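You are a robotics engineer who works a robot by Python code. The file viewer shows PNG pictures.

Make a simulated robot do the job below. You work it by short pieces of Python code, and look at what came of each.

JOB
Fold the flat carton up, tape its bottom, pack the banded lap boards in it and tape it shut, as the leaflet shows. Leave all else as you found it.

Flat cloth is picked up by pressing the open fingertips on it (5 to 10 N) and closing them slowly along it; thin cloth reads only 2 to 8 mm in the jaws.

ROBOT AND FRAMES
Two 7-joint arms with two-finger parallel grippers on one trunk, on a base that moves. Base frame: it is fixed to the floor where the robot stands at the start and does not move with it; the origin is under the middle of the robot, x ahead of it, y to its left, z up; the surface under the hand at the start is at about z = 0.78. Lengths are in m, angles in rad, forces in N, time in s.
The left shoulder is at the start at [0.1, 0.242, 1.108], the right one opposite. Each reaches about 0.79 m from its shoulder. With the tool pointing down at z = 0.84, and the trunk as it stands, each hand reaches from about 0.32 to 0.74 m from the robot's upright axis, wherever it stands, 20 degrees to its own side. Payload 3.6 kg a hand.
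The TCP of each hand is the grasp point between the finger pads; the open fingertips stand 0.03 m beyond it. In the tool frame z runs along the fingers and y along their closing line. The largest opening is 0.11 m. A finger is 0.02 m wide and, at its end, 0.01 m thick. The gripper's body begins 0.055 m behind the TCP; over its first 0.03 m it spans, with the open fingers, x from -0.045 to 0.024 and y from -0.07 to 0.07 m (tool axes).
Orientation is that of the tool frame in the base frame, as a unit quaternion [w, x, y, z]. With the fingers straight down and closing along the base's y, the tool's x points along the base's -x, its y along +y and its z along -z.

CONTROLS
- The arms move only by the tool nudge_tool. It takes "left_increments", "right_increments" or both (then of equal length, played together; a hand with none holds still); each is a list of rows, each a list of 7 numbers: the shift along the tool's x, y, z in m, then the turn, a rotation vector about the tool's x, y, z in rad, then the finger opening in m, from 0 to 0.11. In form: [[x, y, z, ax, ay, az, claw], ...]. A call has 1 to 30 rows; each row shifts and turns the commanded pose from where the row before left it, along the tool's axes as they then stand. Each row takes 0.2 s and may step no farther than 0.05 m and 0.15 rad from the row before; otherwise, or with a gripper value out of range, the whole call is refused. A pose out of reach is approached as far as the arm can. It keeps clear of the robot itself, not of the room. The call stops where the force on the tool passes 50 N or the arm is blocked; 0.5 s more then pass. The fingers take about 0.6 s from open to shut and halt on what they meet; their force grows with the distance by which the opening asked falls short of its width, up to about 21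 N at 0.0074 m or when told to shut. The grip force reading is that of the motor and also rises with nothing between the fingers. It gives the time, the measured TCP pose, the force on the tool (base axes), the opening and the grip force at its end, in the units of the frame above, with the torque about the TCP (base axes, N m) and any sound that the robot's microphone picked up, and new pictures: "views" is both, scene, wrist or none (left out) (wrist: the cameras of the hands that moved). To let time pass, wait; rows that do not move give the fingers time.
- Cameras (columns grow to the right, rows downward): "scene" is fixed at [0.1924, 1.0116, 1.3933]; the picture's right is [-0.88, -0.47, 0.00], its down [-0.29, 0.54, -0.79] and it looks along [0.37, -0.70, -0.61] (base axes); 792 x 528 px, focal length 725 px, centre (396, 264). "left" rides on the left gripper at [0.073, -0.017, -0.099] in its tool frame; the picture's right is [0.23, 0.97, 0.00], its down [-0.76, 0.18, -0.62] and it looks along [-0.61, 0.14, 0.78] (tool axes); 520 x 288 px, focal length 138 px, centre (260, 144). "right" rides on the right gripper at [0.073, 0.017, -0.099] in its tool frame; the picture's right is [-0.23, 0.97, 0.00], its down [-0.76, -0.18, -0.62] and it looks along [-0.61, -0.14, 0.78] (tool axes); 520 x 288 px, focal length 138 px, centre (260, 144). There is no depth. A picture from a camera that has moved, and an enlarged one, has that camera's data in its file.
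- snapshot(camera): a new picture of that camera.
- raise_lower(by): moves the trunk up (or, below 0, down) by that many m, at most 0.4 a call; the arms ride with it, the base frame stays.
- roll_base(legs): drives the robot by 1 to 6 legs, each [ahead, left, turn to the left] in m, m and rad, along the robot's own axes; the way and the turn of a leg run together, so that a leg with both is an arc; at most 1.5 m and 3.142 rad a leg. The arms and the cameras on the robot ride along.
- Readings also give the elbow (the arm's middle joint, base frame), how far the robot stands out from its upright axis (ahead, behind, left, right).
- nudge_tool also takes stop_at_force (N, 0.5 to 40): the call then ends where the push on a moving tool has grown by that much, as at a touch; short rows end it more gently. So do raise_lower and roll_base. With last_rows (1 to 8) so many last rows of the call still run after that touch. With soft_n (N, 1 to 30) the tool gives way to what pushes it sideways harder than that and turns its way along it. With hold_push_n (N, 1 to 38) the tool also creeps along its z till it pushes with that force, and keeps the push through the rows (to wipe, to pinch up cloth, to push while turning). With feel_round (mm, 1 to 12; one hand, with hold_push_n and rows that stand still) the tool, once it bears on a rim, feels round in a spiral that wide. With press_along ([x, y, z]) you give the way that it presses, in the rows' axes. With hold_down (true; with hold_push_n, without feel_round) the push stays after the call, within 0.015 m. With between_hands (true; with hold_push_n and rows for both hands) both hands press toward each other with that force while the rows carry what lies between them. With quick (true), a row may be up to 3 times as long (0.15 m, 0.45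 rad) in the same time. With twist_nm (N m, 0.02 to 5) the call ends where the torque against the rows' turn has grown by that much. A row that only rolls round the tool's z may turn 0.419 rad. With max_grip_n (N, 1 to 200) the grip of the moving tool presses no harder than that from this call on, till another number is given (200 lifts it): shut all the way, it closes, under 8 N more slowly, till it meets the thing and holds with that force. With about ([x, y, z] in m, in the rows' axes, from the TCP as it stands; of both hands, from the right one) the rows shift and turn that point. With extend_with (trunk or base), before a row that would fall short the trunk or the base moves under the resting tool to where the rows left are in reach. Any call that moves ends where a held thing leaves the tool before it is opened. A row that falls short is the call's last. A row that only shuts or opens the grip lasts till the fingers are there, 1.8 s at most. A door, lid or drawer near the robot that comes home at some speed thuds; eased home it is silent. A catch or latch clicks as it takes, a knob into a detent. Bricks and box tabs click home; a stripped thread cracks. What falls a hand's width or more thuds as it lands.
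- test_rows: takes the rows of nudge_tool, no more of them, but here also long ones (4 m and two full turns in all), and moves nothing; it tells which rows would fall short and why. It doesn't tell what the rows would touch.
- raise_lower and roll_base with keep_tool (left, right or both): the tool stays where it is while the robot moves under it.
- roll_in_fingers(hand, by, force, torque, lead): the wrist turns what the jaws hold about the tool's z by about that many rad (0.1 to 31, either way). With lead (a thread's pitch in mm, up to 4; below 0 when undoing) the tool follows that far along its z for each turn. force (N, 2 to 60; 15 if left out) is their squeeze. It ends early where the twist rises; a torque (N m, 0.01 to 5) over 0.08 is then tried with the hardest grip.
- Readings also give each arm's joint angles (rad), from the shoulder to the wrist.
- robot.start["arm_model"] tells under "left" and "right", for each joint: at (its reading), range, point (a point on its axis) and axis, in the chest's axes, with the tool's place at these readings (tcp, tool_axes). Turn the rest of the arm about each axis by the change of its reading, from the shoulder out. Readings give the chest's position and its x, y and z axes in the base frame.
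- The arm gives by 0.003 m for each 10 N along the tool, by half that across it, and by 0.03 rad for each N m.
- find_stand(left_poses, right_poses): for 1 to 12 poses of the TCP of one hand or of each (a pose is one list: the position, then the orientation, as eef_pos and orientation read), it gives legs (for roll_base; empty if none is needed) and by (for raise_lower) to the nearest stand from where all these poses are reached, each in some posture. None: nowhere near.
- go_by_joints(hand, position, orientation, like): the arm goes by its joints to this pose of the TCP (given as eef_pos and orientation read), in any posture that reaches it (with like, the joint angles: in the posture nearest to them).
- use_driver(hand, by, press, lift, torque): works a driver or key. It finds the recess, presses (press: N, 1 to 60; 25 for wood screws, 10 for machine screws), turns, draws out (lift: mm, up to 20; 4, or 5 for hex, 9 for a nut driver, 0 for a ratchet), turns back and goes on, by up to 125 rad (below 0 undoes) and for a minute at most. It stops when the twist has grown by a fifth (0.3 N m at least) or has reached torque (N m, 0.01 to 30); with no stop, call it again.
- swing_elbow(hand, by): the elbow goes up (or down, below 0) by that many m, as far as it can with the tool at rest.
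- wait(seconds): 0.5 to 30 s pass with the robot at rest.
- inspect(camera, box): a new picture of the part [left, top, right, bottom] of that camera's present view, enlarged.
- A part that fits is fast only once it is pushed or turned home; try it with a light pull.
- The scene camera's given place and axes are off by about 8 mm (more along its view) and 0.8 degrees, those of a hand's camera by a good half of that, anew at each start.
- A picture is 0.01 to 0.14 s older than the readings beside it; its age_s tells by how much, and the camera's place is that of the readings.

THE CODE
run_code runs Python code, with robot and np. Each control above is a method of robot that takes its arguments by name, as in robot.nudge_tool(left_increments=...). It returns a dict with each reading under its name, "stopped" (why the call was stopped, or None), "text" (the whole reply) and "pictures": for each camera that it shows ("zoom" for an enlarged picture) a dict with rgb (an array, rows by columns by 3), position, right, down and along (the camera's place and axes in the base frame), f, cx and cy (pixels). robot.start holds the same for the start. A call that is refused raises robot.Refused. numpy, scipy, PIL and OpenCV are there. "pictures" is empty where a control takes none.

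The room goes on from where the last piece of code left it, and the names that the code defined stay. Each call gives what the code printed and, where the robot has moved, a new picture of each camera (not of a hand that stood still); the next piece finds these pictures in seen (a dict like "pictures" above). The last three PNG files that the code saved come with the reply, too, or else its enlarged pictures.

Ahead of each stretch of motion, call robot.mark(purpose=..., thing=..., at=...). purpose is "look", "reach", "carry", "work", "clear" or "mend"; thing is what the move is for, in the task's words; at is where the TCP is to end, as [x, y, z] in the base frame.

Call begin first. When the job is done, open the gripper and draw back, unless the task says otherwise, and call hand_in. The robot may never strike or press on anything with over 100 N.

Request:
begin()

```text
The code runs in /workdir/runs/start0.
time_s: 0.0
left_eef_pos: [0.3663, 0.3937, 0.9935]
left_orientation: [0.0, -0.002, 1.0, 0.0]
left_force: [0.5, 0.2, 0.4]
left_ft_torque: [0.02, -0.01, 0.01]
left_finger_gap: 0.11
left_finger_force: 0.0
left_joint angles: [1.038, 1.532, -0.515, 2.236, 2.576, -2.297, 1.55]
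left_elbow: [0.1383, 0.5532, 1.1077]
right_eef_pos: [0.4134, 0.0027, 0.9477]
right_orientation: [0.0, 0.0, 1.0, 0.0]
right_force: [-0.5, -0.7, 0.7]
right_ft_torque: [0.05, 0.02, 0.0]
right_finger_gap: 0.1099
right_finger_force: 0.1
right_joint angles: [2.007, 0.227, -1.688, 1.895, -1.929, 1.731, -2.028]
right_elbow: [0.4039, -0.2865, 1.1706]
trunk travel left (down, up): [-0.225, 0.538]
robot x, y, heading: [0.0012, -0.0018, -0.001]
stands out: [0.479, 0.274, 0.62, 0.339]
chest position: [0.0819, 0.0003, 1.1126]
chest axes: [[0.9747, 0.0, -0.2233], [0.0, 1.0, -0.0002], [0.2233, 0.0002, 0.9747]]
at 0 s; pictures: scene, right, left
```

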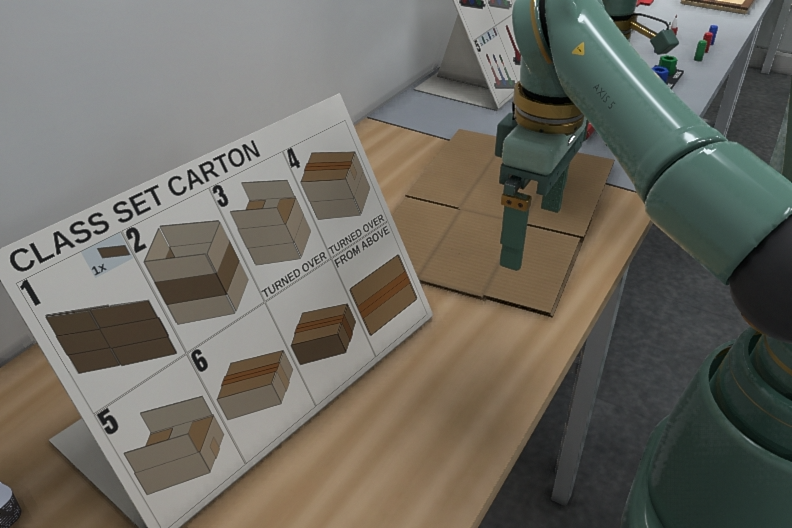

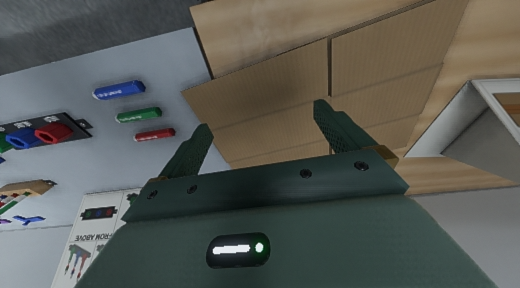

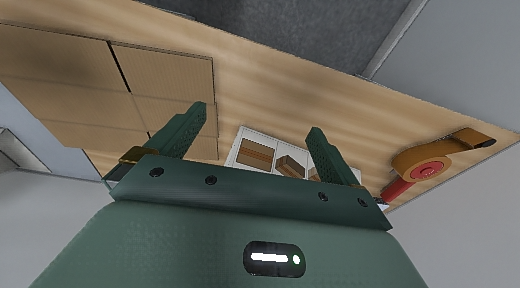

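```python
import numpy as np, cv2
from PIL import Image
print(robot.start.keys())
for k,v in robot.start['pictures'].items():
    print(k,{a:b for a,b in v.items() if a!='rgb'})
print(robot.start['arm_model'])
r=robot.inspect(camera='scene',box=[0,200,250,400])
r=robot.inspect(camera='scene',box=[200,120,440,340])
r=robot.inspect(camera='scene',box=[80,300,380,510])
```

```text
dict_keys(['stopped', 'text', 'time_s', 'left_eef_pos', 'left_orientation', 'left_force', 'left_ft_torque', 'left_finger_gap', 'left_finger_force', 'left_joint angles', 'left_elbow', 'right_eef_pos', 'right_orientation', 'right_force', 'right_ft_torque', 'right_finger_gap', 'right_finger_force', 'right_joint angles', 'right_elbow', 'trunk travel left (down, up)', 'robot x, y, heading', 'stands out', 'chest position', 'chest axes', 'pictures', 'arm_model'])
scene {'position': array([0.1924, 1.0116, 1.3933]), 'right': array([-0.8816, -0.472 ,  0.    ]), 'down': array([-0.2903,  0.5421, -0.7886]), 'along': array([ 0.3722, -0.6952, -0.6149]), 'f': 725.3, 'cx': 396.0, 'cy': 264.0, 'age_s': 0.087}
right {'position': array([0.3397, 0.0212, 1.0456]), 'right': array([ 0.2278,  0.9737, -0.001 ]), 'down': array([ 0.7624, -0.1777,  0.6222]), 'along': array([ 0.6056, -0.1425, -0.7829]), 'f': 138.5, 'cx': 260.0, 'cy': 144.0, 'age_s': 0.039}
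left {'position': array([0.291 , 0.3759, 1.0932]), 'right': array([-2.268e-01,  9.739e-01, -2.000e-04]), 'down': array([0.7616, 0.1774, 0.6232]), 'along': array([ 0.6071,  0.1412, -0.782 ]), 'f': 138.5, 'cx': 260.0, 'cy': 144.0, 'age_s': 0.044}
{'left': {'at': [1.03899, 1.53327, -0.51574, 2.23594, 2.5768, -2.29685, 1.54933], 'range': [[-1.15192, 2.96706], [-0.40143, 2.56563], [-2.56563, 2.56563], [0.03491, 2.51327], [-2.86234, 2.86234], [-2.86234, 2.86234], [-3.00197, 3.00197]], 'point': [[0.0193, 0.1735, 0.0002], [0.0193, 0.2415, 0.0002], [0.0224, 0.335, -0.0016], [0.0547, 0.5527, 0.0089], [0.1319, 0.5171, 0.0548], [0.2614, 0.3935, 0.1342], [0.2737, 0.3935, 0.0806]], 'axis': [[0.0, -1.0, -0.0002], [0.5067, -0.0001, 0.8621], [-0.0324, -0.9993, 0.0189], [0.4996, -0.0325, -0.8656], [-0.6612, 0.6313, -0.4053], [-0.9555, -0.0195, 0.2942], [-0.2233, -0.0003, 0.9748]], 'slides': [False, False, False, False, False, False, False], 'tcp': [0.3038, 0.3936, -0.051], 'tool_axes': [[-0.9748, -0.0009, -0.2233], [-0.001, 1.0, 0.0001], [0.2233, 0.0003, -0.9748]]}, 'right': {'at': [2.00695, 0.22707, -1.68826, 1.89613, -1.92807, 1.73189, -2.0272], 'range': [[-1.15192, 2.96706], [-0.40143, 2.56563], [-2.56563, 2.56563], [0.03491, 2.51327], [-2.86234, 2.86234], [-2.86234, 2.86234], [-3.00197, 3.00197]], 'point': [[0.0194, -0.1739, 0.0001], [0.0194, -0.2419, 0.0001], [0.102, -0.263, 0.0387], [0.3022, -0.284, 0.1283], [0.3249, -0.19, 0.1265], [0.3165, 0.0036, 0.0986], [0.3288, 0.0037, 0.0449]], 'axis': [[0.0, -1.0, -0.0002], [0.4229, 0.0002, -0.9062], [0.8829, -0.2251, 0.412], [-0.3961, 0.114, 0.9111], [-0.0433, 0.9888, -0.1425], [-0.6457, 0.3823, -0.661], [0.2236, 0.0006, -0.9747]], 'slides': [False, False, False, False, False, False, False], 'tcp': [0.3589, 0.0037, -0.0866], 'tool_axes': [[-0.9747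, 0.0003, -0.2236], [0.0002, 1.0, 0.0007], [0.2236, 0.0006, -0.9747]]}}
at 0 s; pictures: 002_zoom.png, 003_zoom.png, 004_zoom.png
```

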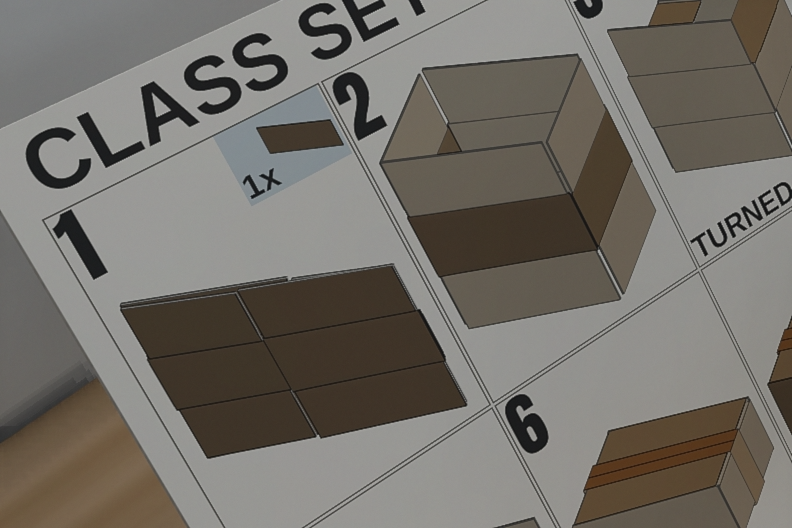

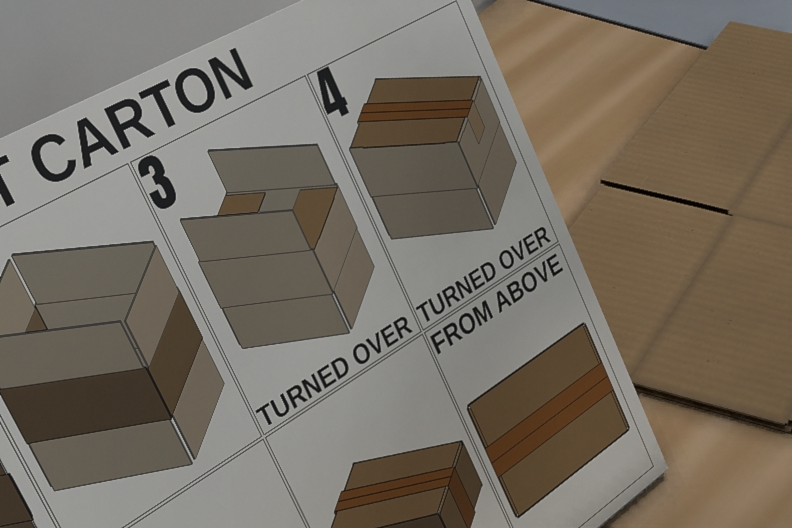

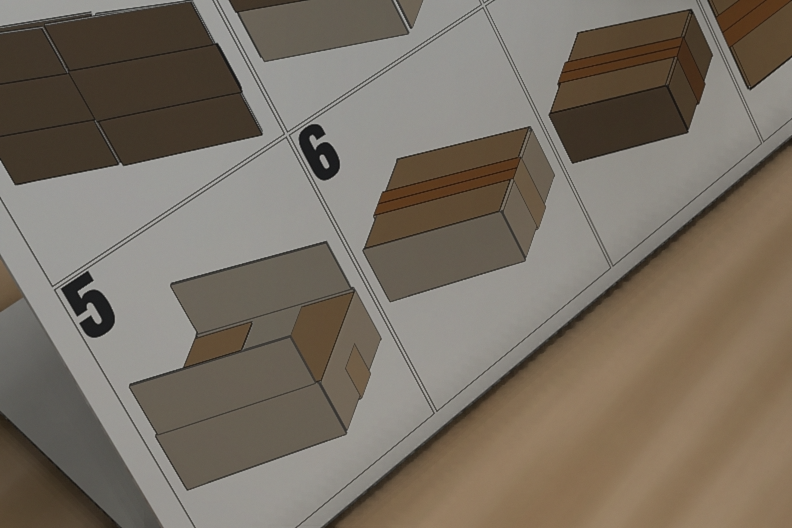

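```python
r=robot.inspect(camera='left',box=[370,90,520,220])
r=robot.inspect(camera='left',box=[0,0,260,200])
r=robot.inspect(camera='right',box=[170,0,520,200])
```

```text
at 0 s; pictures: 005_zoom.png, 006_zoom.png, 007_zoom.png
```

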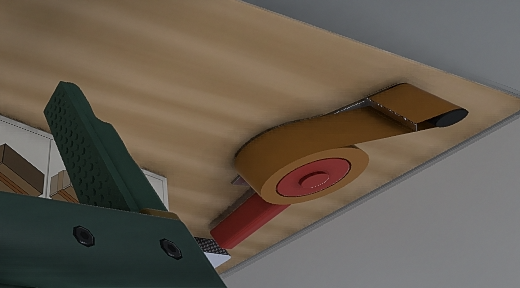

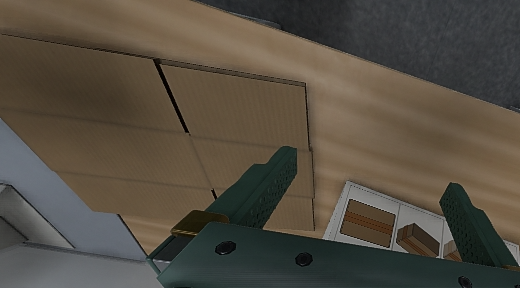

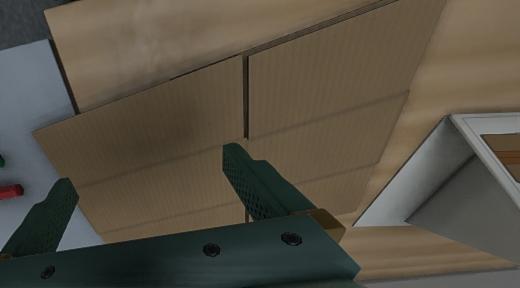

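```python
r=robot.inspect(camera='scene',box=[370,110,670,330])
r=robot.inspect(camera='scene',box=[0,400,190,528])
r=robot.inspect(camera='scene',box=[560,0,792,160])
```

```text
at 0 s; pictures: 008_zoom.png, 009_zoom.png, 010_zoom.png
```

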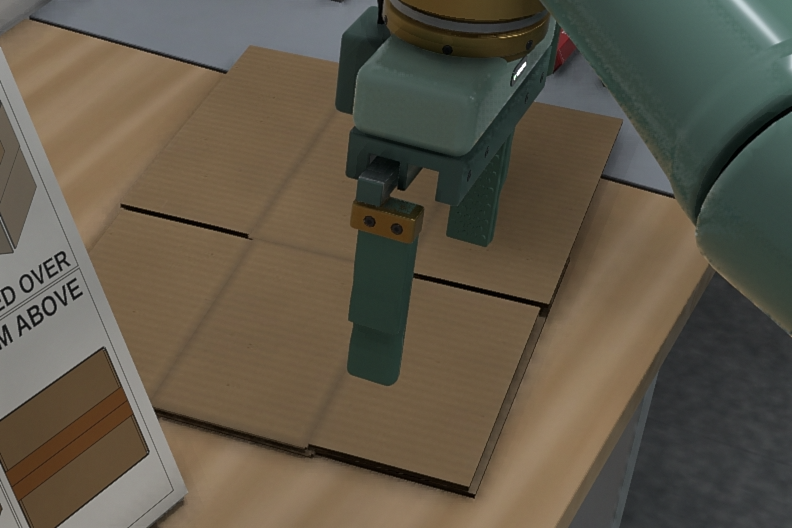

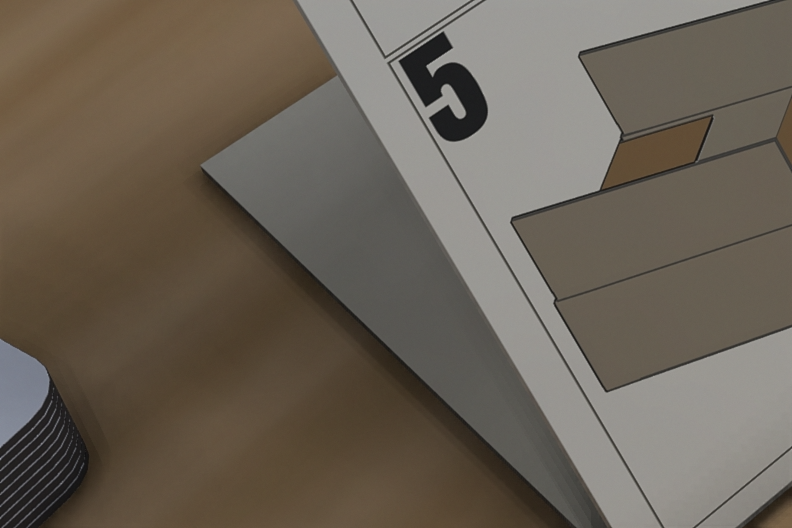

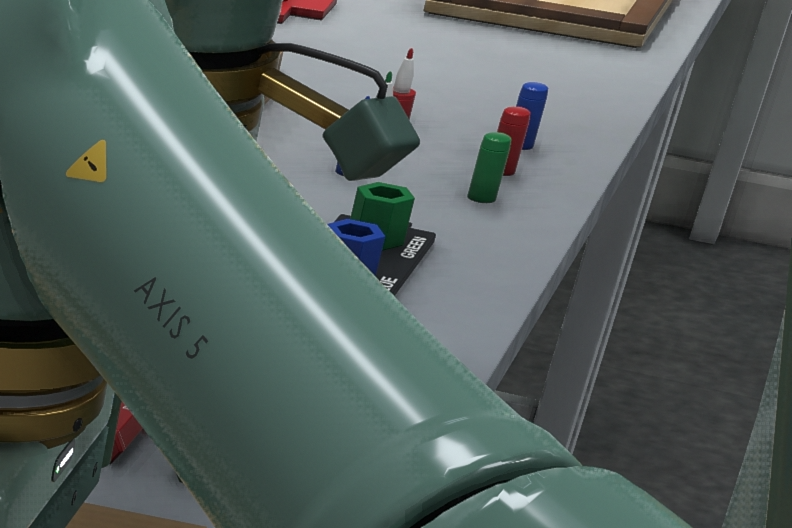

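```python
from scipy.spatial.transform import Rotation as Rot
np.set_printoptions(precision=4,suppress=True,linewidth=150)
def ray(p,u,v):
    d=p['along']+p['right']*(u-p['cx'])/p['f']+p['down']*(v-p['cy'])/p['f']
    return d/np.linalg.norm(d)
def onz(p,u,v,z):
    d=ray(p,u,v); t=(z-p['position'][2])/d[2]; return p['position']+t*d
def onplane(p,u,v,p0,n):
    d=ray(p,u,v); t=np.dot(np.array(p0)-p['position'],n)/np.dot(d,n); return p['position']+t*d
def proj(p,X):
    X=np.asarray(X,float); d=X-p['position']; z=d@p['along']
    return np.stack([p['cx']+p['f']*(d@p['right'])/z,p['cy']+p['f']*(d@p['down'])/z],-1)
def tri(*obs):
    A=np.zeros((3,3));b=np.zeros(3)
    for p,u,v in obs:
        d=ray(p,u,v);M=np.eye(3)-np.outer(d,d);A+=M;b+=M@p['position']
    X=np.linalg.solve(A,b)
    return X,[float(np.linalg.norm(np.cross(X-p['position'],ray(p,u,v)))) for p,u,v in obs]
def ortho(p,z,x0,x1,y0,y1,res=0.001,name='o.png',grid=0.05):
    xs=np.arange(x1,x0,-res); ys=np.arange(y1,y0,-res)
    X,Y=np.meshgrid(xs,ys,indexing='ij')
    P=np.stack([X,Y,np.full_like(X,z)],-1)
    uv=proj(p,P); dep=(P-p['position'])@p['along']
    uv[dep<=0.01]=-100
    im=cv2.remap(np.ascontiguousarray(p['rgb']),(uv[...,0]-0.5).astype('f4'),(uv[...,1]-0.5).astype('f4'),cv2.INTER_CUBIC)
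    if grid:
      for x in np.arange(np.ceil(x0/grid)*grid,x1,grid):
        i=int(round((x1-x)/res)); ov=im.copy(); cv2.line(ov,(0,i),(im.shape[1],i),(255,255,0),1); im=cv2.addWeighted(ov,.3,im,.7,0); cv2.putText(im,'%.2f'%x,(2,i-2),0,0.35,(255,255,0),1)
      for y in np.arange(np.ceil(y0/grid)*grid,y1,grid):
        j=int(round((y1-y)/res)); ov=im.copy(); cv2.line(ov,(j,0),(j,im.shape[0]),(255,255,0),1); im=cv2.addWeighted(ov,.3,im,.7,0); cv2.putText(im,'%.2f'%y,(j+2,10),0,0.35,(255,255,0),1)
    if name: Image.fromarray(im).save(name)
    return im
S0=robot.start['pictures']
ortho(S0['scene'],0.78,0.1,1.1,-0.5,1.0,0.0015,'o1.png',0.1)
ortho(S0['left'],0.78,0.1,1.0,-0.5,1.3,0.0015,'o2.png',0.1)
ortho(S0['right'],0.78,0.1,1.0,-0.7,0.7,0.0015,'o3.png',0.1)
```

```text
at 0 s; pictures: o1.png, o2.png, o3.png
```

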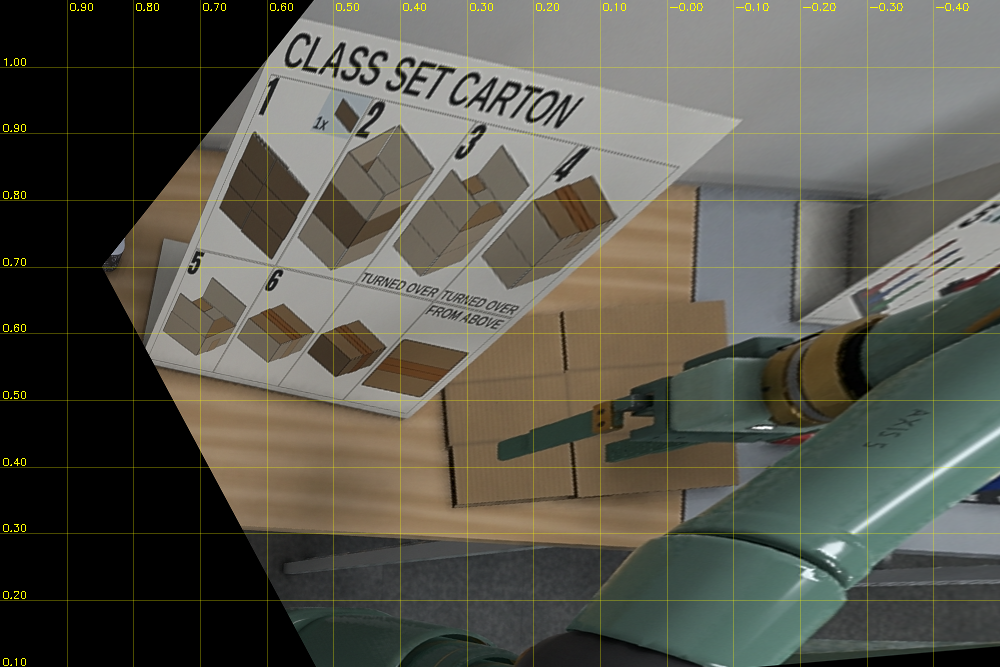

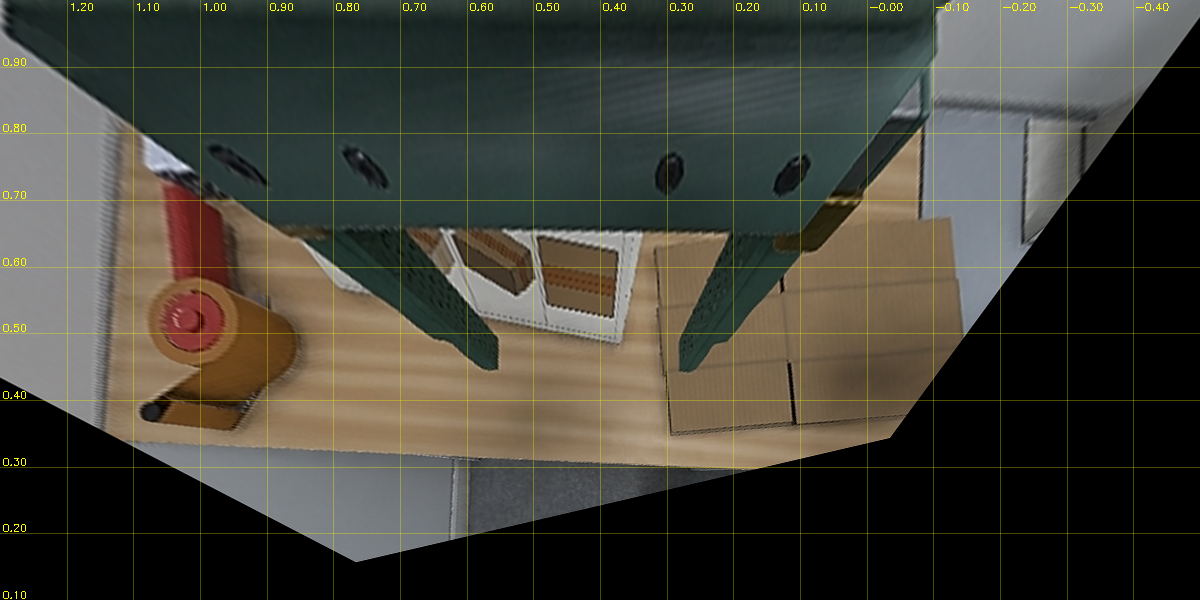

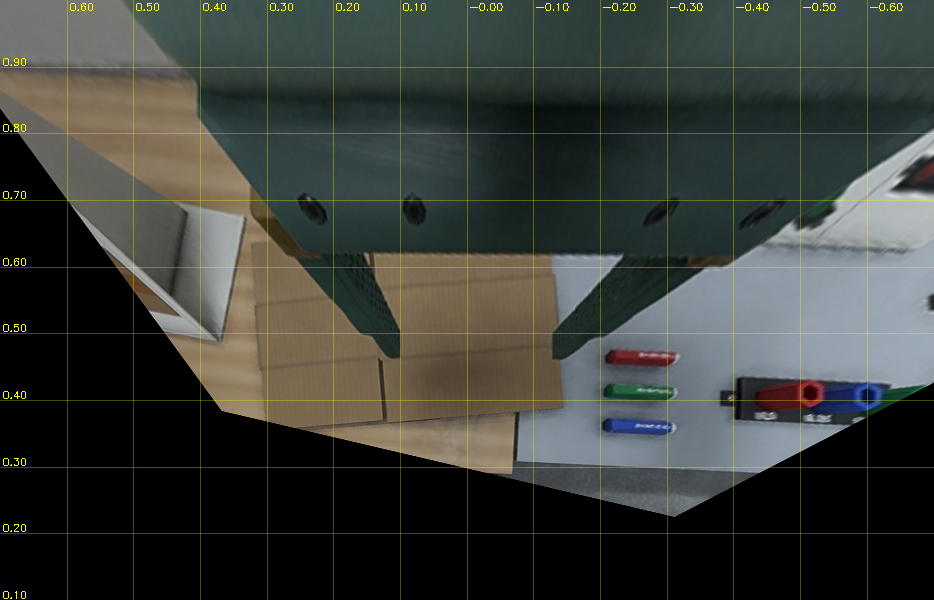

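```python
def zoom(cam,box):
    return robot.inspect(camera=cam,box=box)['pictures']['zoom']
z1=zoom('scene',[280,135,412,223])
z2=zoom('scene',[285,290,417,378])
z3=zoom('scene',[190,340,322,428])
print({a:b for a,b in z1.items() if a!='rgb'})
```

```text
{'position': array([0.1924, 1.0116, 1.3933]), 'right': array([-0.8816, -0.472 ,  0.    ]), 'down': array([-0.2903,  0.5421, -0.7886]), 'along': array([ 0.3722, -0.6952, -0.6149]), 'f': 4352.0, 'cx': 696.0, 'cy': 774.0, 'age_s': 0.087}
at 0 s; pictures: 011_zoom.png, 012_zoom.png, 013_zoom.png
```

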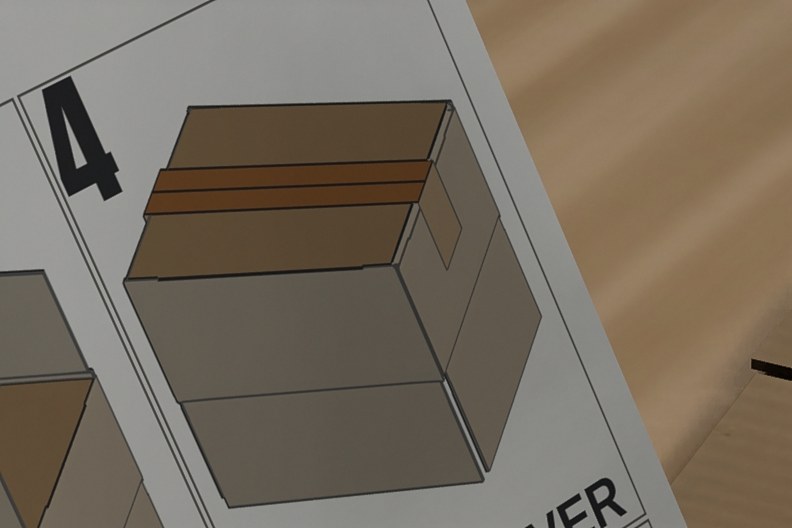

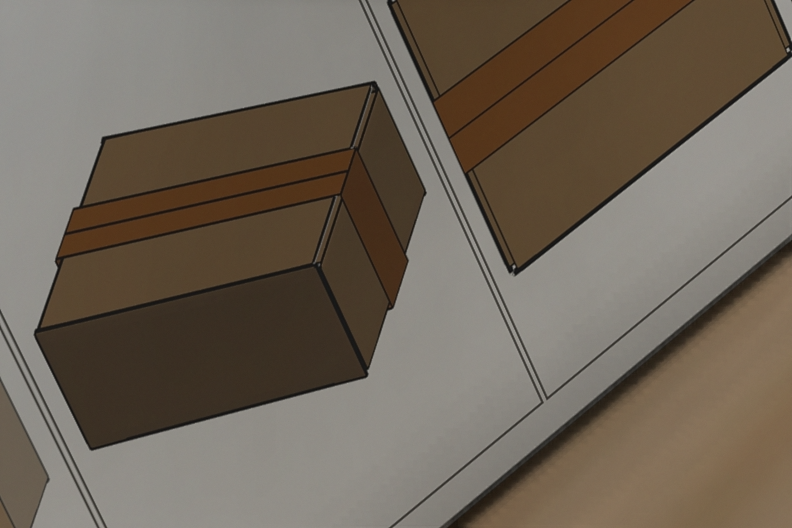

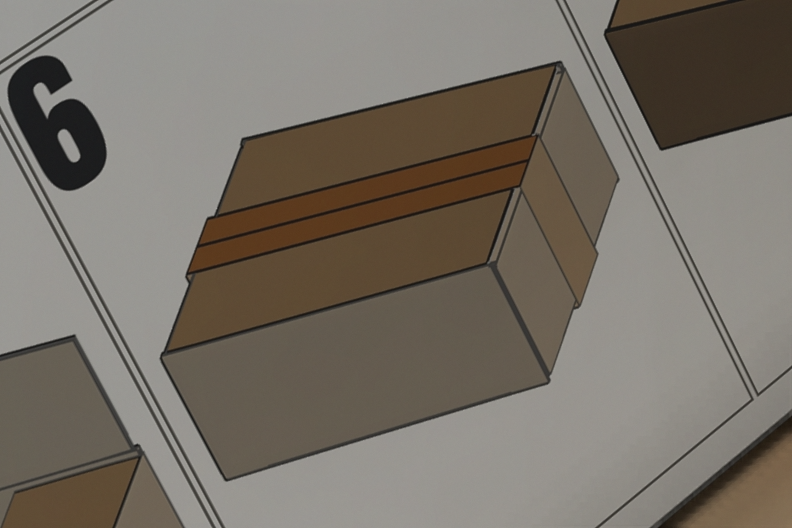

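```python
z4=zoom('left',[415,115,502,163])
z5=zoom('left',[370,145,457,215])
z6=zoom('scene',[465,235,597,323])
```

```text
at 0 s; pictures: 014_zoom.png, 015_zoom.png, 016_zoom.png
```

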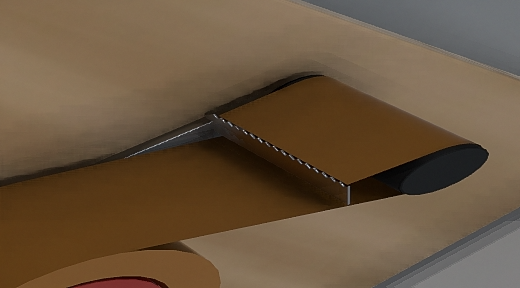

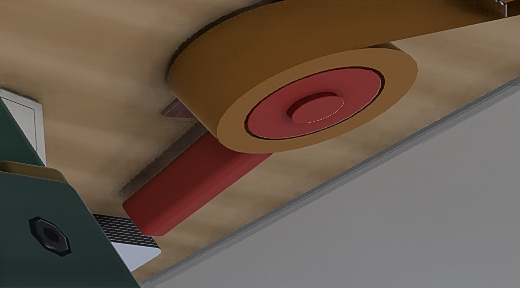

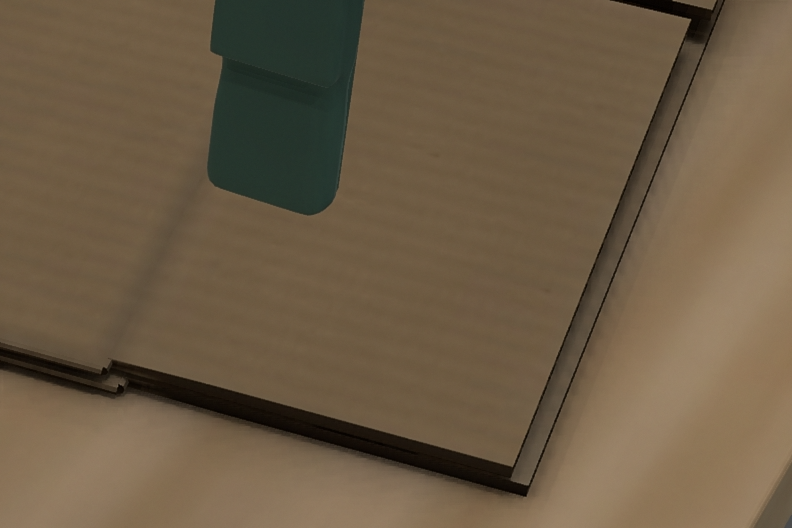

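```python
import time,datetime
def big(cam,box,name,scale=2,step=None):
    z=zoom(cam,box); im=cv2.resize(np.ascontiguousarray(z['rgb']),None,fx=scale,fy=scale,interpolation=cv2.INTER_CUBIC)
    z2=dict(z); z2['rgb']=im; z2['f']=z['f']*scale; z2['cx']=z['cx']*scale; z2['cy']=z['cy']*scale
    Image.fromarray(im).save(name); return z2
zl=big('left',[0,10,260,154],'a.png')
zr=big('right',[170,0,480,172],'b.png')
zs=big('scene',[385,115,625,325],'c.png',1.6)
for z in (zl,zr,zs): print(z['rgb'].shape,z['f'],z['cx'],z['cy'])
```

```text
(576, 1040, 3) 554.0 1040.0 536.0
(576, 1040, 3) 463.8 302.4 482.2
(845, 1267, 3) 2917.92 195.04000000000002 599.36
at 0 s; pictures: a.png, b.png, c.png
```

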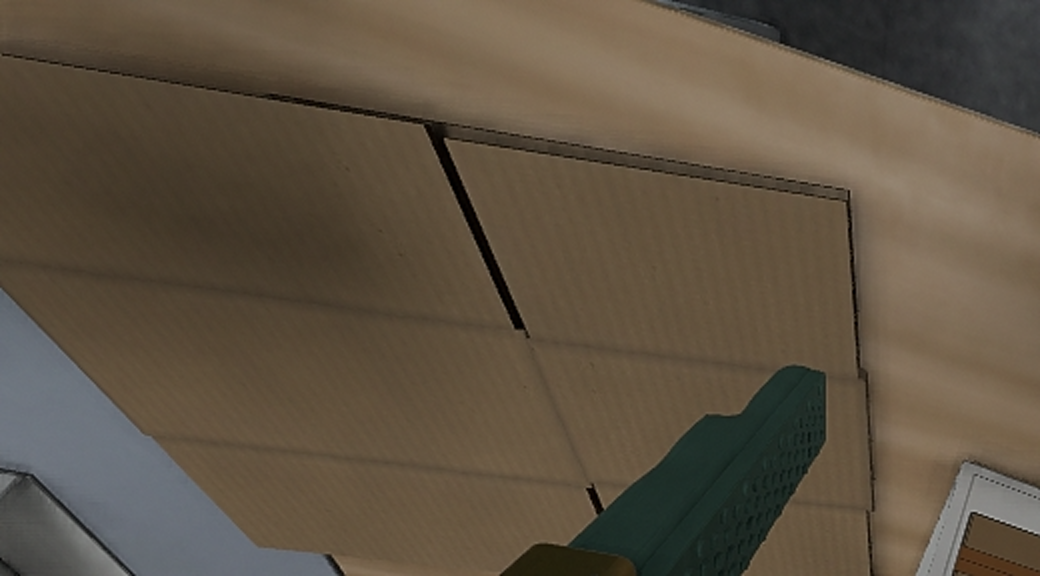

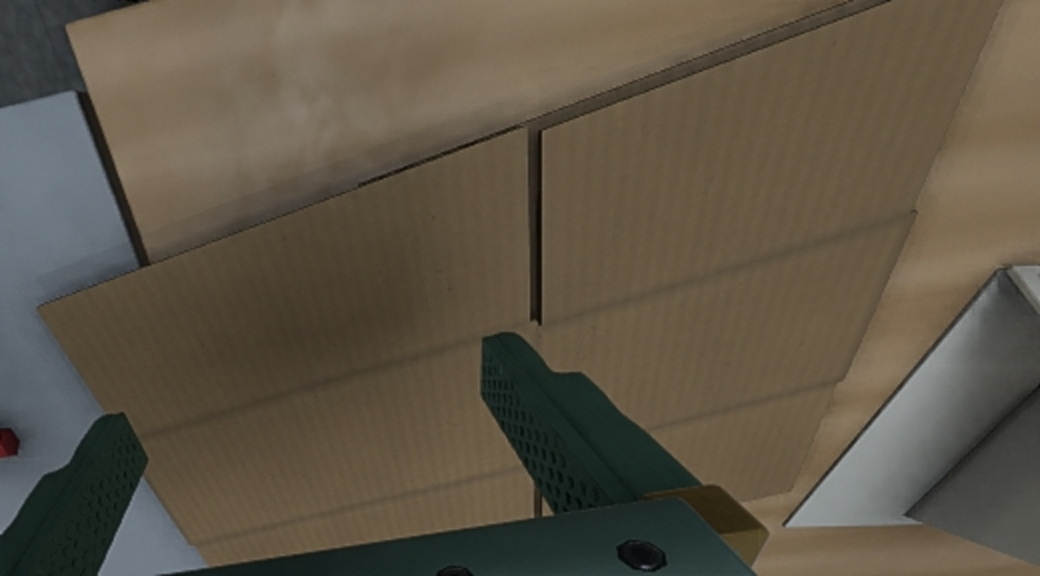

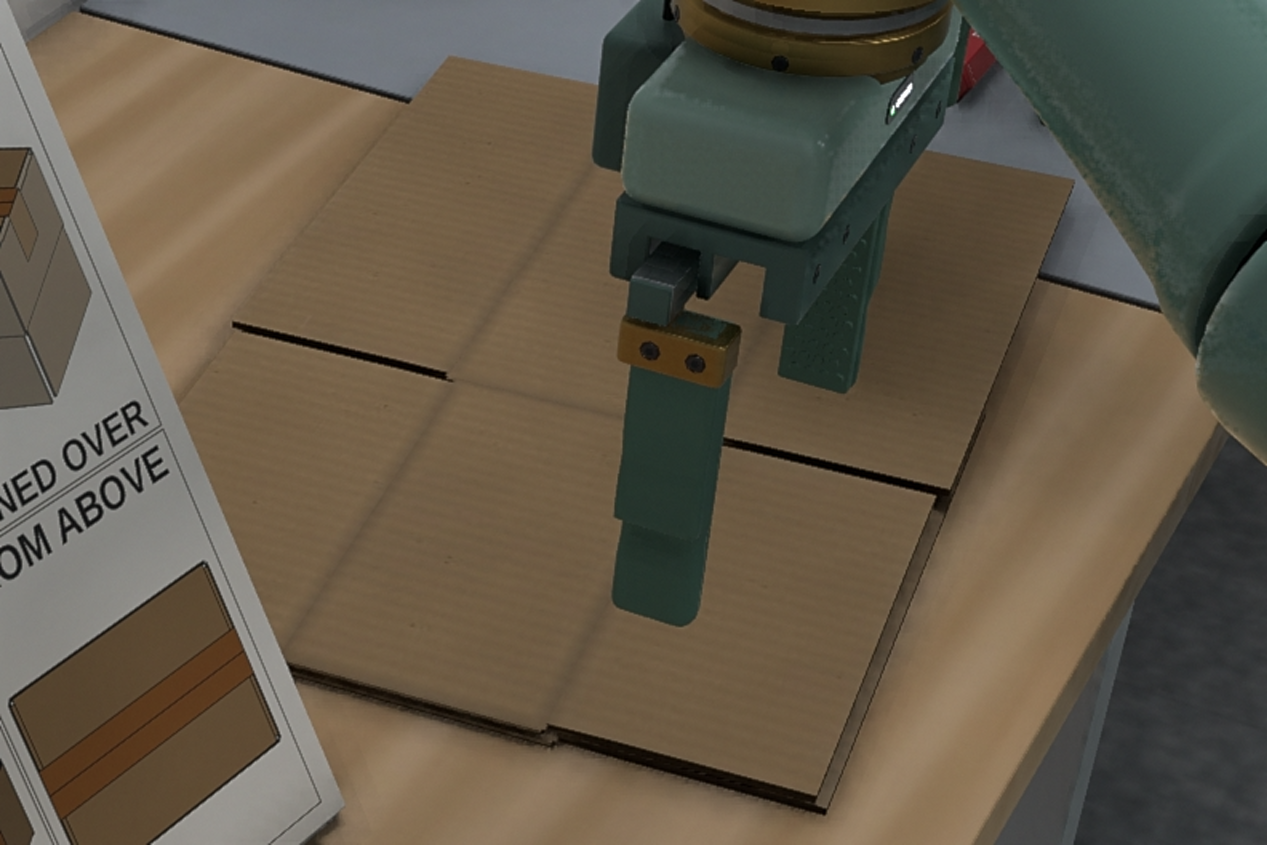

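```python
from scipy.optimize import least_squares
def adj(p,d):
    # d: rotvec(3) and shift(3) in the camera's own axes (right,down,along)
    R=np.stack([p['right'],p['down'],p['along']],1)
    R2=R@Rot.from_rotvec(d[:3]).as_matrix()
    q=dict(p); q['right'],q['down'],q['along']=R2.T; q['position']=p['position']+R@d[3:6]
    return q
obs={'P1':[('l',426,124),('r',526,128),('s',948,489)],
'P2':[('l',445,138),('r',542,130),('s',935,495)],
'P3':[('l',528,336),('r',541,324)],
'P4':[('l',594,487),('s',452,380)],
'P5':[('r',38,307),('s',1074,181)],
'P6':[('l',258,546),('s',449,57)],
'P7':[('l',847,201),('s',818,797)],
'P8':[('l',866,372),('r',917,210),('s',543,730)],
'P9':[('l',873,510),('r',843,381)],
'P10':[('l',150,436),('r',193,545)],
}
cams={'l':zl,'r':zr,'s':zs}
for k,o in obs.items(): print(k,tri(*[(cams[c],u,v) for c,u,v in o]))
print('finger tips in scene', proj(zs,[[0.3663,0.4587,0.9635],[0.3663,0.3387,0.9635]]))
names=list(obs)
def res(x):
    cs={c:adj(cams[c],x[6*i:6*i+6]) for i,c in enumerate('lrs')}
    z=x[18]; r=[]
    for i,k in enumerate(names):
        X=np.array([x[19+2*i],x[20+2*i],z])
        for c,u,v in obs[k]: r+=list((proj(cs[c],X)-[u,v])/2.0)
    r+=list((proj(cs['s'],[0.3663,0.4587,0.9635])-[655,620])/4)
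    r+=list((proj(cs['s'],[0.3663,0.3387,0.9635])-[813,385])/4)
    for i,(sr,st) in enumerate([(0.005,0.003),(0.005,0.003),(0.009,0.006)]):
        r+=list(x[6*i:6*i+3]/sr)+list(x[6*i+3:6*i+6]/st)
    return np.array(r)
x0=np.r_[np.zeros(18),0.788,np.concatenate([onz(cams[obs[k][0][0]],*obs[k][0][1:],0.788)[:2] for k in names])]
s=least_squares(res,x0); print(s.cost,s.x[:18].reshape(3,6),s.x[18]); 
for i,k in enumerate(names): print(k,s.x[19+2*i:21+2*i])
CAL={'left':s.x[:6].copy(),'right':s.x[6:12].copy(),'scene':s.x[12:18].copy()}
print(np.sqrt(np.diag(np.linalg.inv(s.jac.T@s.jac)))[18:22])
```

```text
P1 (array([0.3632, 0.1165, 0.778 ]), [0.008730981165069884, 0.00552166668016291, 0.009695834102480625])
P2 (array([0.3661, 0.1234, 0.7788]), [0.008833019856875358, 0.005000751422316855, 0.009805448668307704])
P3 (array([0.456 , 0.128 , 0.7907]), [0.0019650522972105957, 0.0019650522972106304])
P4 (array([0.5543, 0.1335, 0.7747]), [0.009352004600965831, 0.009352004600965871])
P5 (array([ 0.3883, -0.1619,  0.7502]), [0.00580303802750947, 0.005803038027509583])
P6 (array([ 0.6561, -0.0993,  0.7835]), [0.010452539689871115, 0.010452539689871221])
P7 (array([0.3529, 0.287 , 0.7559]), [0.0036928596526420764, 0.003692859652641969])
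P8 (array([0.4411, 0.3098, 0.7741]), [0.0055538842515012584, 0.00747767146506979, 0.007777506345528166])
P9 (array([0.5383, 0.3142, 0.7829]), [0.002080109648521711, 0.0020801096485217638])
P10 (array([ 0.5793, -0.1246,  0.7871]), [0.0020710364012784246, 0.002071036401278451])
finger tips in scene [[635.3896 553.2631]
 [796.7019 319.8686]]
33.09868738471505 [[-0.0065 -0.002   0.0057  0.002   0.0043  0.0018]
 [ 0.0017  0.0148  0.0038 -0.0019  0.0007  0.0001]
 [ 0.0101 -0.0016 -0.0019 -0.0028 -0.0089  0.0019]] 0.7892555129851573
P1 [0.367  0.1173]
P2 [0.3699 0.124 ]
P3 [0.4589 0.1308]
P4 [0.5562 0.1368]
P5 [ 0.3877 -0.1335]
P6 [ 0.6676 -0.1103]
P7 [0.3547 0.2998]
P8 [0.4434 0.3096]
P9 [0.5385 0.3172]
P10 [ 0.5794 -0.1195]
[0.0019 0.0014 0.0024 0.0014]
at 0 s; pictures: none, as the robot has not moved
```

```python
from scipy.spatial.transform import Slerp
ST=dict(robot.start)
def q2R(q): return Rot.from_quat([q[1],q[2],q[3],q[0]]).as_matrix()
def R2q(R):
    q=Rot.from_matrix(R).as_quat(); return [float(q[3]),float(q[0]),float(q[1]),float(q[2])]
def pose(h): return np.array(ST[h+'_eef_pos'],float),q2R(ST[h+'_orientation'])
def unit(v): v=np.array(v,float); return v/np.linalg.norm(v)
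def Rzx(z,x):
    z=unit(z); x=np.array(x,float); x=unit(x-z*(x@z)); return np.stack([x,np.cross(z,x),z],1)
def rv(axis,deg): return Rot.from_rotvec(unit(axis)*np.radians(deg)).as_matrix()
EX,EY,EZ=np.eye(3)
def upd(r,show=True):
    for k,v in r.items():
        if k not in('pictures',): ST[k]=v
    if show: rep(r)
    return r
def rep(r=None):
    r=r or ST
    print('t',r.get('time_s'),'stopped:',r.get('stopped'))
    for h in('left','right'):
        if h+'_eef_pos' in r:
            R=q2R(r[h+'_orientation'])
            print(' ',h,np.array(r[h+'_eef_pos']),'z',R[:,2].round(3),'x',R[:,0].round(3),'F',r[h+'_force'],'T',r[h+'_ft_torque'],'gap',r[h+'_finger_gap'],r[h+'_finger_force'],'q',np.round(r[h+'_joint angles'],2))
    std={'stopped','text','time_s','pictures','arm_model','trunk travel left (down, up)','robot x, y, heading','stands out','chest position','chest axes'}
    for k,v in r.items():
        if k not in std and not any(k==h+'_'+s for h in('left','right') for s in('eef_pos','orientation','force','ft_torque','finger_gap','finger_force','joint angles','elbow')): print('  *',k,v)
AM=robot.start['arm_model']
def chest(): return np.array(ST['chest position']),np.array(ST['chest axes']).T
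def fk(h,q,ch=None):
    m=AM[h]; c,C=ch or chest(); R=np.eye(3); t=np.zeros(3); pts=[];axs=[]
    for i in range(7):
        a=unit(m['axis'][i]); p=np.array(m['point'][i])
        pts.append(c+C@(R@p+t)); axs.append(C@R@a)
        Ri=Rot.from_rotvec(a*(q[i]-m['at'][i])).as_matrix()
        t=t+R@(p-Ri@p); R=R@Ri
    return c+C@(R@np.array(m['tcp'])+t),C@R@np.array(m['tool_axes']).T,np.array(pts),np.array(axs)
for h in('left','right'):
    p,R,pts,ax=fk(h,ST[h+'_joint angles']); print(h,p,pose(h)[0],np.abs(R-pose(h)[1]).max()); print(pts)
def ik(h,p,R,q0,ch=None,it=60):
    q=np.array(q0,float); rg=np.array(AM[h]['range'])
    for _ in range(it):
        pp,RR,pts,ax=fk(h,q,ch)
        e=np.r_[p-pp,0.2*Rot.from_matrix(R@RR.T).as_rotvec()]
        if np.linalg.norm(e)<2e-4: break
        J=np.vstack([np.cross(ax,pp-pts).T,0.2*ax.T])
        w=np.clip(np.minimum(q-rg[:,0],rg[:,1]-q)/0.4,0.02,1)
        Jw=J*w
        dq=w*(J.T@np.linalg.solve(Jw@J.T+1e-4*np.eye(6),e))
        dq*=min(1,0.25/np.abs(dq).max()); q=np.clip(q+dq,rg[:,0],rg[:,1])
    return q,float(np.linalg.norm(e))
def rows_from(p,R,seq):
    rows=[]
    for p2,R2,g in seq:
        rows.append([*map(float,R.T@(np.array(p2)-p)),*map(float,Rot.from_matrix(R.T@R2).as_rotvec()),float(np.clip(g,0,0.11))]); p,R=np.array(p2),R2
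    return rows
def test(h,seq,start=None):
    p,R=start or pose(h)
    r=robot.test_rows(**{h+'_increments':rows_from(p,R,seq)}); print(h,r['text']); return r
ang=np.radians(4.7); U=np.array([np.cos(ang),np.sin(ang),0]); V=np.array([-np.sin(ang),np.cos(ang),0]); O=np.array([0.5075,0.1335,0])
def cpt(u,v,z): return O+u*U+v*V+z*EZ
def lean(l,side): return Rzx(-EZ*np.cos(np.radians(l))+U*np.sin(np.radians(l)),side*V)
for side in(1,-1):
  for sh in([0,0,0],[0.1,-0.1,0]):
    sh=np.array(sh)
    seq=[(cpt(-0.12,-0.17,0.87)+sh,lean(12,side),.06),(cpt(-0.12,-0.17,0.817)+sh,lean(12,side),.06),(cpt(-0.095,-0.17,0.825)+sh,lean(50,side),.0),(cpt(-0.05,-0.17,0.98)+sh,lean(0,side),.0),(cpt(0.03,-0.1,1.03)+sh,lean(0,side),.0)]
    print(side,sh); test('right',seq)
```

```text
left [0.3668 0.3937 0.9948] [0.3663 0.3937 0.9935] 0.0032231087224035295
[[0.1008 0.1738 1.1085]
 [0.1008 0.2418 1.1084]
 [0.1035 0.3353 1.1059]
 [0.1375 0.553  1.1087]
 [0.223  0.5173 1.1362]
 [0.3668 0.3936 1.1848]
 [0.3668 0.3936 1.1298]]
right [0.413  0.0042 0.9482] [0.4134 0.0027 0.9477] 0.001790733924825664
[[ 0.1008 -0.1736  1.1084]
 [ 0.1008 -0.2416  1.1084]
 [ 0.19   -0.2627  1.1276]
 [ 0.4051 -0.2837  1.1703]
 [ 0.4269 -0.1897  1.1635]
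 [ 0.4127  0.0039  1.1382]
 [ 0.4128  0.0041  1.0831]]
1 [0 0 0]
right right hand would fall short: row 3 (row 3: joint 3, 5 at its end (1 is at the shoulder); short by 0.003 m and 0.07 rad; another posture of the arm reaches the last pose; with extend_with the robot looks for a place from which the rows are in reach)
1 [ 0.1 -0.1  0. ]
right right hand would fall short: row 3 (row 3: joint 5 at its end (1 is at the shoulder); short by 0.009 m and 0.244 rad; another posture of the arm reaches the last pose; with extend_with the robot looks for a place from which the rows are in reach)
-1 [0 0 0]
right right hand would fall short: row 3, 4, 5 (row 3: joint 3, 5 at its end (1 is at the shoulder); short by 0.003 m and 0.07 rad; another posture of the arm reaches the last pose; with extend_with the robot looks for a place from which the rows are in reach)
-1 [ 0.1 -0.1  0. ]
right right hand would fall short: row 1, 2, 3, 4, 5 (row 1: joint 7 at its end (1 is at the shoulder); short by 0.067 m and 0.593 rad; another posture of the arm reaches the last pose; with extend_with the robot looks for a place from which the rows are in reach)
at 0 s; pictures: scene
```

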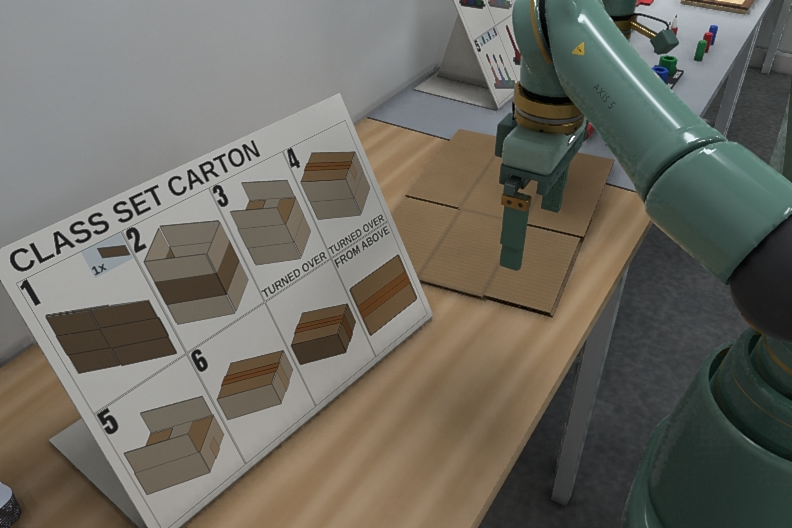

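```python
rng=np.random.default_rng(0)
def margin(h,q):
    rg=np.array(AM[h]['range']); return np.minimum(q-rg[:,0],rg[:,1]-q)
def sols(h,p,R,ch=None,n=60):
    rg=np.array(AM[h]['range']); out=[]
    for _ in range(n):
        q,e=ik(h,p,R,rng.uniform(rg[:,0]*0.9,rg[:,1]*0.9),ch,80)
        if e<5e-4: out.append(q)
    return out
def chs(dx=0,dy=0,dz=0,yaw=0):
    c,C=chest(); b=np.array([*ST['robot x, y, heading'][:2],0]); Rz=rv(EZ,yaw)
    return b+Rz@(c-b)+[dx,dy,dz],Rz@C
def follow(h,seq,q0=None,ch=None,n=8,pr=True):
    q=np.array(ST[h+'_joint angles'] if q0 is None else q0); p,R,_,_=fk(h,q,ch); out=[]
    for w in seq:
        p2,R2=w[0],w[1]; sl=Slerp([0,1],Rot.from_matrix([R,R2])); em=0
        for s in np.linspace(0,1,n+1)[1:]:
            q,e=ik(h,p+(p2-p)*s,sl(s).as_matrix(),q,ch,30); em=max(em,e)
        p,R=p2,R2; out.append(q)
        if pr: print('  ',np.round(q,2),'err %.3f'%em,'elbow',fk(h,q,ch)[2][3].round(3))
    return out
for d in([0,0],[-0.1,0.1],[-0.2,0.1]):
    ch=chs(*d); print(d)
    S=sols('right',cpt(-0.095,-0.17,0.825),lean(50,1),ch,40)
    S.sort(key=lambda q:(np.sign(q[5]),fk('right',q,ch)[2][3][2]))
    for q in S: print(np.round(q,2),fk('right',q,ch)[2][3].round(3))
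```

```text
[0, 0]
[ 0.16  0.   -0.77  2.28  0.01 -1.78  2.63] [ 0.1   -0.223  0.796]
[ 0.3   0.14 -0.89  2.28  0.15 -1.92  2.89] [ 0.143 -0.262  0.799]
[ 0.37  0.19 -0.95  2.28  0.22 -1.98  3.  ] [ 0.163 -0.277  0.803]
[ 0.37  0.19 -0.95  2.28  0.22 -1.98  3.  ] [ 0.164 -0.278  0.804]
[-0.04 -0.23 -0.63  2.28 -0.16 -1.55  2.26] [ 0.046 -0.155  0.812]
[ 0.62  0.33 -1.17  2.28  0.45 -2.14 -2.92] [ 0.229 -0.316  0.832]
[-0.16 -0.4  -0.55  2.28 -0.25 -1.38  2.01] [ 0.018 -0.106  0.838]
[-0.16 -0.4  -0.55  2.28 -0.25 -1.38  2.01] [ 0.018 -0.106  0.838]
[-0.16 -0.4  -0.55  2.28 -0.25 -1.38  2.01] [ 0.018 -0.106  0.838]
[-0.16 -0.4  -0.55  2.28 -0.25 -1.38  2.  ] [ 0.018 -0.106  0.838]
[ 1.01  0.41 -1.52  2.28  0.75 -2.26 -2.45] [ 0.312 -0.339  0.898]
[ 0.04 -0.12 -0.69  2.28  2.05  1.65 -1.71] [ 0.068 -0.186  0.802]
[ 0.61  0.32 -1.16  2.28  2.1   2.14 -1.27] [ 0.226 -0.315  0.831]
[-0.1, 0.1]
[ 0.28 -0.   -0.3   2.16  0.32 -1.62  2.24] [ 0.045 -0.132  0.798]
[ 0.21 -0.33 -0.11  2.16  0.21 -1.53  1.85] [ 0.025 -0.038  0.814]
[ 0.2  -0.4  -0.07  2.16  0.19 -1.5   1.76] [ 0.024 -0.018  0.821]
[ 0.2  -0.4  -0.07  2.16  0.19 -1.5   1.76] [ 0.024 -0.018  0.821]
[ 0.2  -0.4  -0.06  2.16  0.19 -1.5   1.76] [ 0.024 -0.018  0.821]
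[ 0.2  -0.4  -0.07  2.16  0.19 -1.5   1.76] [ 0.024 -0.018  0.821]
[ 0.2  -0.4  -0.06  2.16  0.19 -1.5   1.76] [ 0.024 -0.018  0.821]
[ 0.2  -0.4  -0.06  2.16  0.19 -1.5   1.76] [ 0.024 -0.018  0.821]
[ 0.65  0.56 -0.85  2.16  0.54 -1.68  3.  ] [ 0.133 -0.29   0.866]
[ 0.65  0.56 -0.85  2.16  0.54 -1.68  3.  ] [ 0.133 -0.29   0.866]
[ 0.65  0.56 -0.85  2.16  0.54 -1.68  3.  ] [ 0.133 -0.29   0.866]
[ 0.65  0.57 -0.85  2.16  0.55 -1.68  3.  ] [ 0.133 -0.29   0.866]
[ 0.96  0.71 -1.21  2.16  0.62 -1.65 -2.99] [ 0.178 -0.325  0.926]
[ 1.39  0.75 -1.7   2.16  0.67 -1.58 -2.67] [ 0.227 -0.334  1.007]
[ 2.1   0.35 -2.56  2.16  0.66 -1.33 -1.96] [ 0.293 -0.233  1.175]
[ 2.1   0.35 -2.57  2.16  0.66 -1.33 -1.96] [ 0.293 -0.233  1.176]
[ 0.27 -0.05 -0.28  2.16  2.49  1.61 -1.91] [ 0.042 -0.119  0.799]
[ 0.21 -0.36 -0.09  2.16  2.46  1.52 -2.21] [ 0.025 -0.03   0.817]
[ 0.2  -0.4  -0.07  2.16  2.45  1.5  -2.26] [ 0.024 -0.018  0.821]
[ 0.7   0.6  -0.91  2.16  2.68  1.68 -1.1 ] [ 0.141 -0.299  0.876]
[ 0.74  0.62 -0.95  2.16  2.7   1.68 -1.06] [ 0.147 -0.304  0.884]
[ 0.95  0.71 -1.2   2.16  2.76  1.65 -0.85] [ 0.177 -0.325  0.925]
[ 1.33  0.76 -1.64  2.16  2.86  1.59 -0.51] [ 0.221 -0.334  0.996]
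[-0.2, 0.1]
[ 0.6   0.11 -0.38  1.78  0.41 -1.5   2.34] [ 0.041 -0.164  0.829]
[ 0.64  0.18 -0.45  1.78  0.44 -1.5   2.43] [ 0.048 -0.185  0.835]
[ 0.52 -0.36  0.04  1.78  0.17 -1.42  1.78] [ 0.015 -0.034  0.837]
[ 0.52 -0.38  0.06  1.78  0.16 -1.41  1.75] [ 0.015 -0.028  0.839]
[ 0.53 -0.39  0.07  1.78  0.16 -1.41  1.74] [ 0.014 -0.026  0.84 ]
[ 0.53 -0.39  0.07  1.78  0.16 -1.41  1.74] [ 0.014 -0.024  0.841]
[ 0.53 -0.4   0.08  1.78  0.15 -1.4   1.73] [ 0.014 -0.023  0.842]
[ 0.53 -0.4   0.08  1.78  0.15 -1.4   1.73] [ 0.014 -0.022  0.842]
[ 0.53 -0.4   0.08  1.78  0.15 -1.4   1.72] [ 0.014 -0.022  0.842]
[ 0.53 -0.4   0.08  1.78  0.15 -1.4   1.72] [ 0.014 -0.022  0.842]
[ 0.53 -0.4   0.08  1.78  0.15 -1.4   1.72] [ 0.014 -0.022  0.842]
[ 0.53 -0.4   0.08  1.78  0.15 -1.4   1.72] [ 0.014 -0.022  0.842]
[ 0.83  0.44 -0.8   1.78  0.57 -1.47  2.79] [ 0.084 -0.256  0.881]
[ 1.03  0.57 -1.08  1.78  0.64 -1.41  3.  ] [ 0.11  -0.287  0.926]
[ 1.36  0.64 -1.52  1.78  0.69 -1.31 -3.  ] [ 0.143 -0.305  0.996]
[ 1.45  0.64 -1.65  1.78  0.7  -1.27 -2.93] [ 0.152 -0.305  1.016]
[ 1.68  0.6  -1.94  1.78  0.71 -1.18 -2.74] [ 0.171 -0.295  1.066]
[ 2.    0.4  -2.41  1.78  0.68 -1.01 -2.37] [ 0.194 -0.246  1.147]
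[ 0.54 -0.09 -0.19  1.78  2.59  1.48 -1.9 ] [ 0.025 -0.108  0.823]
[ 0.61  0.12 -0.39  1.78  2.68  1.5  -1.65] [ 0.042 -0.168  0.83 ]
[ 0.53 -0.4   0.08  1.78  2.5   1.4  -2.21] [ 0.014 -0.023  0.842]
[ 0.53 -0.4   0.08  1.78  2.49  1.4  -2.22] [ 0.014 -0.022  0.842]
[ 0.83  0.44 -0.79  1.78  2.86  1.47 -1.21] [ 0.083 -0.255  0.88 ]
at 0 s; pictures: none, as the robot has not moved
```

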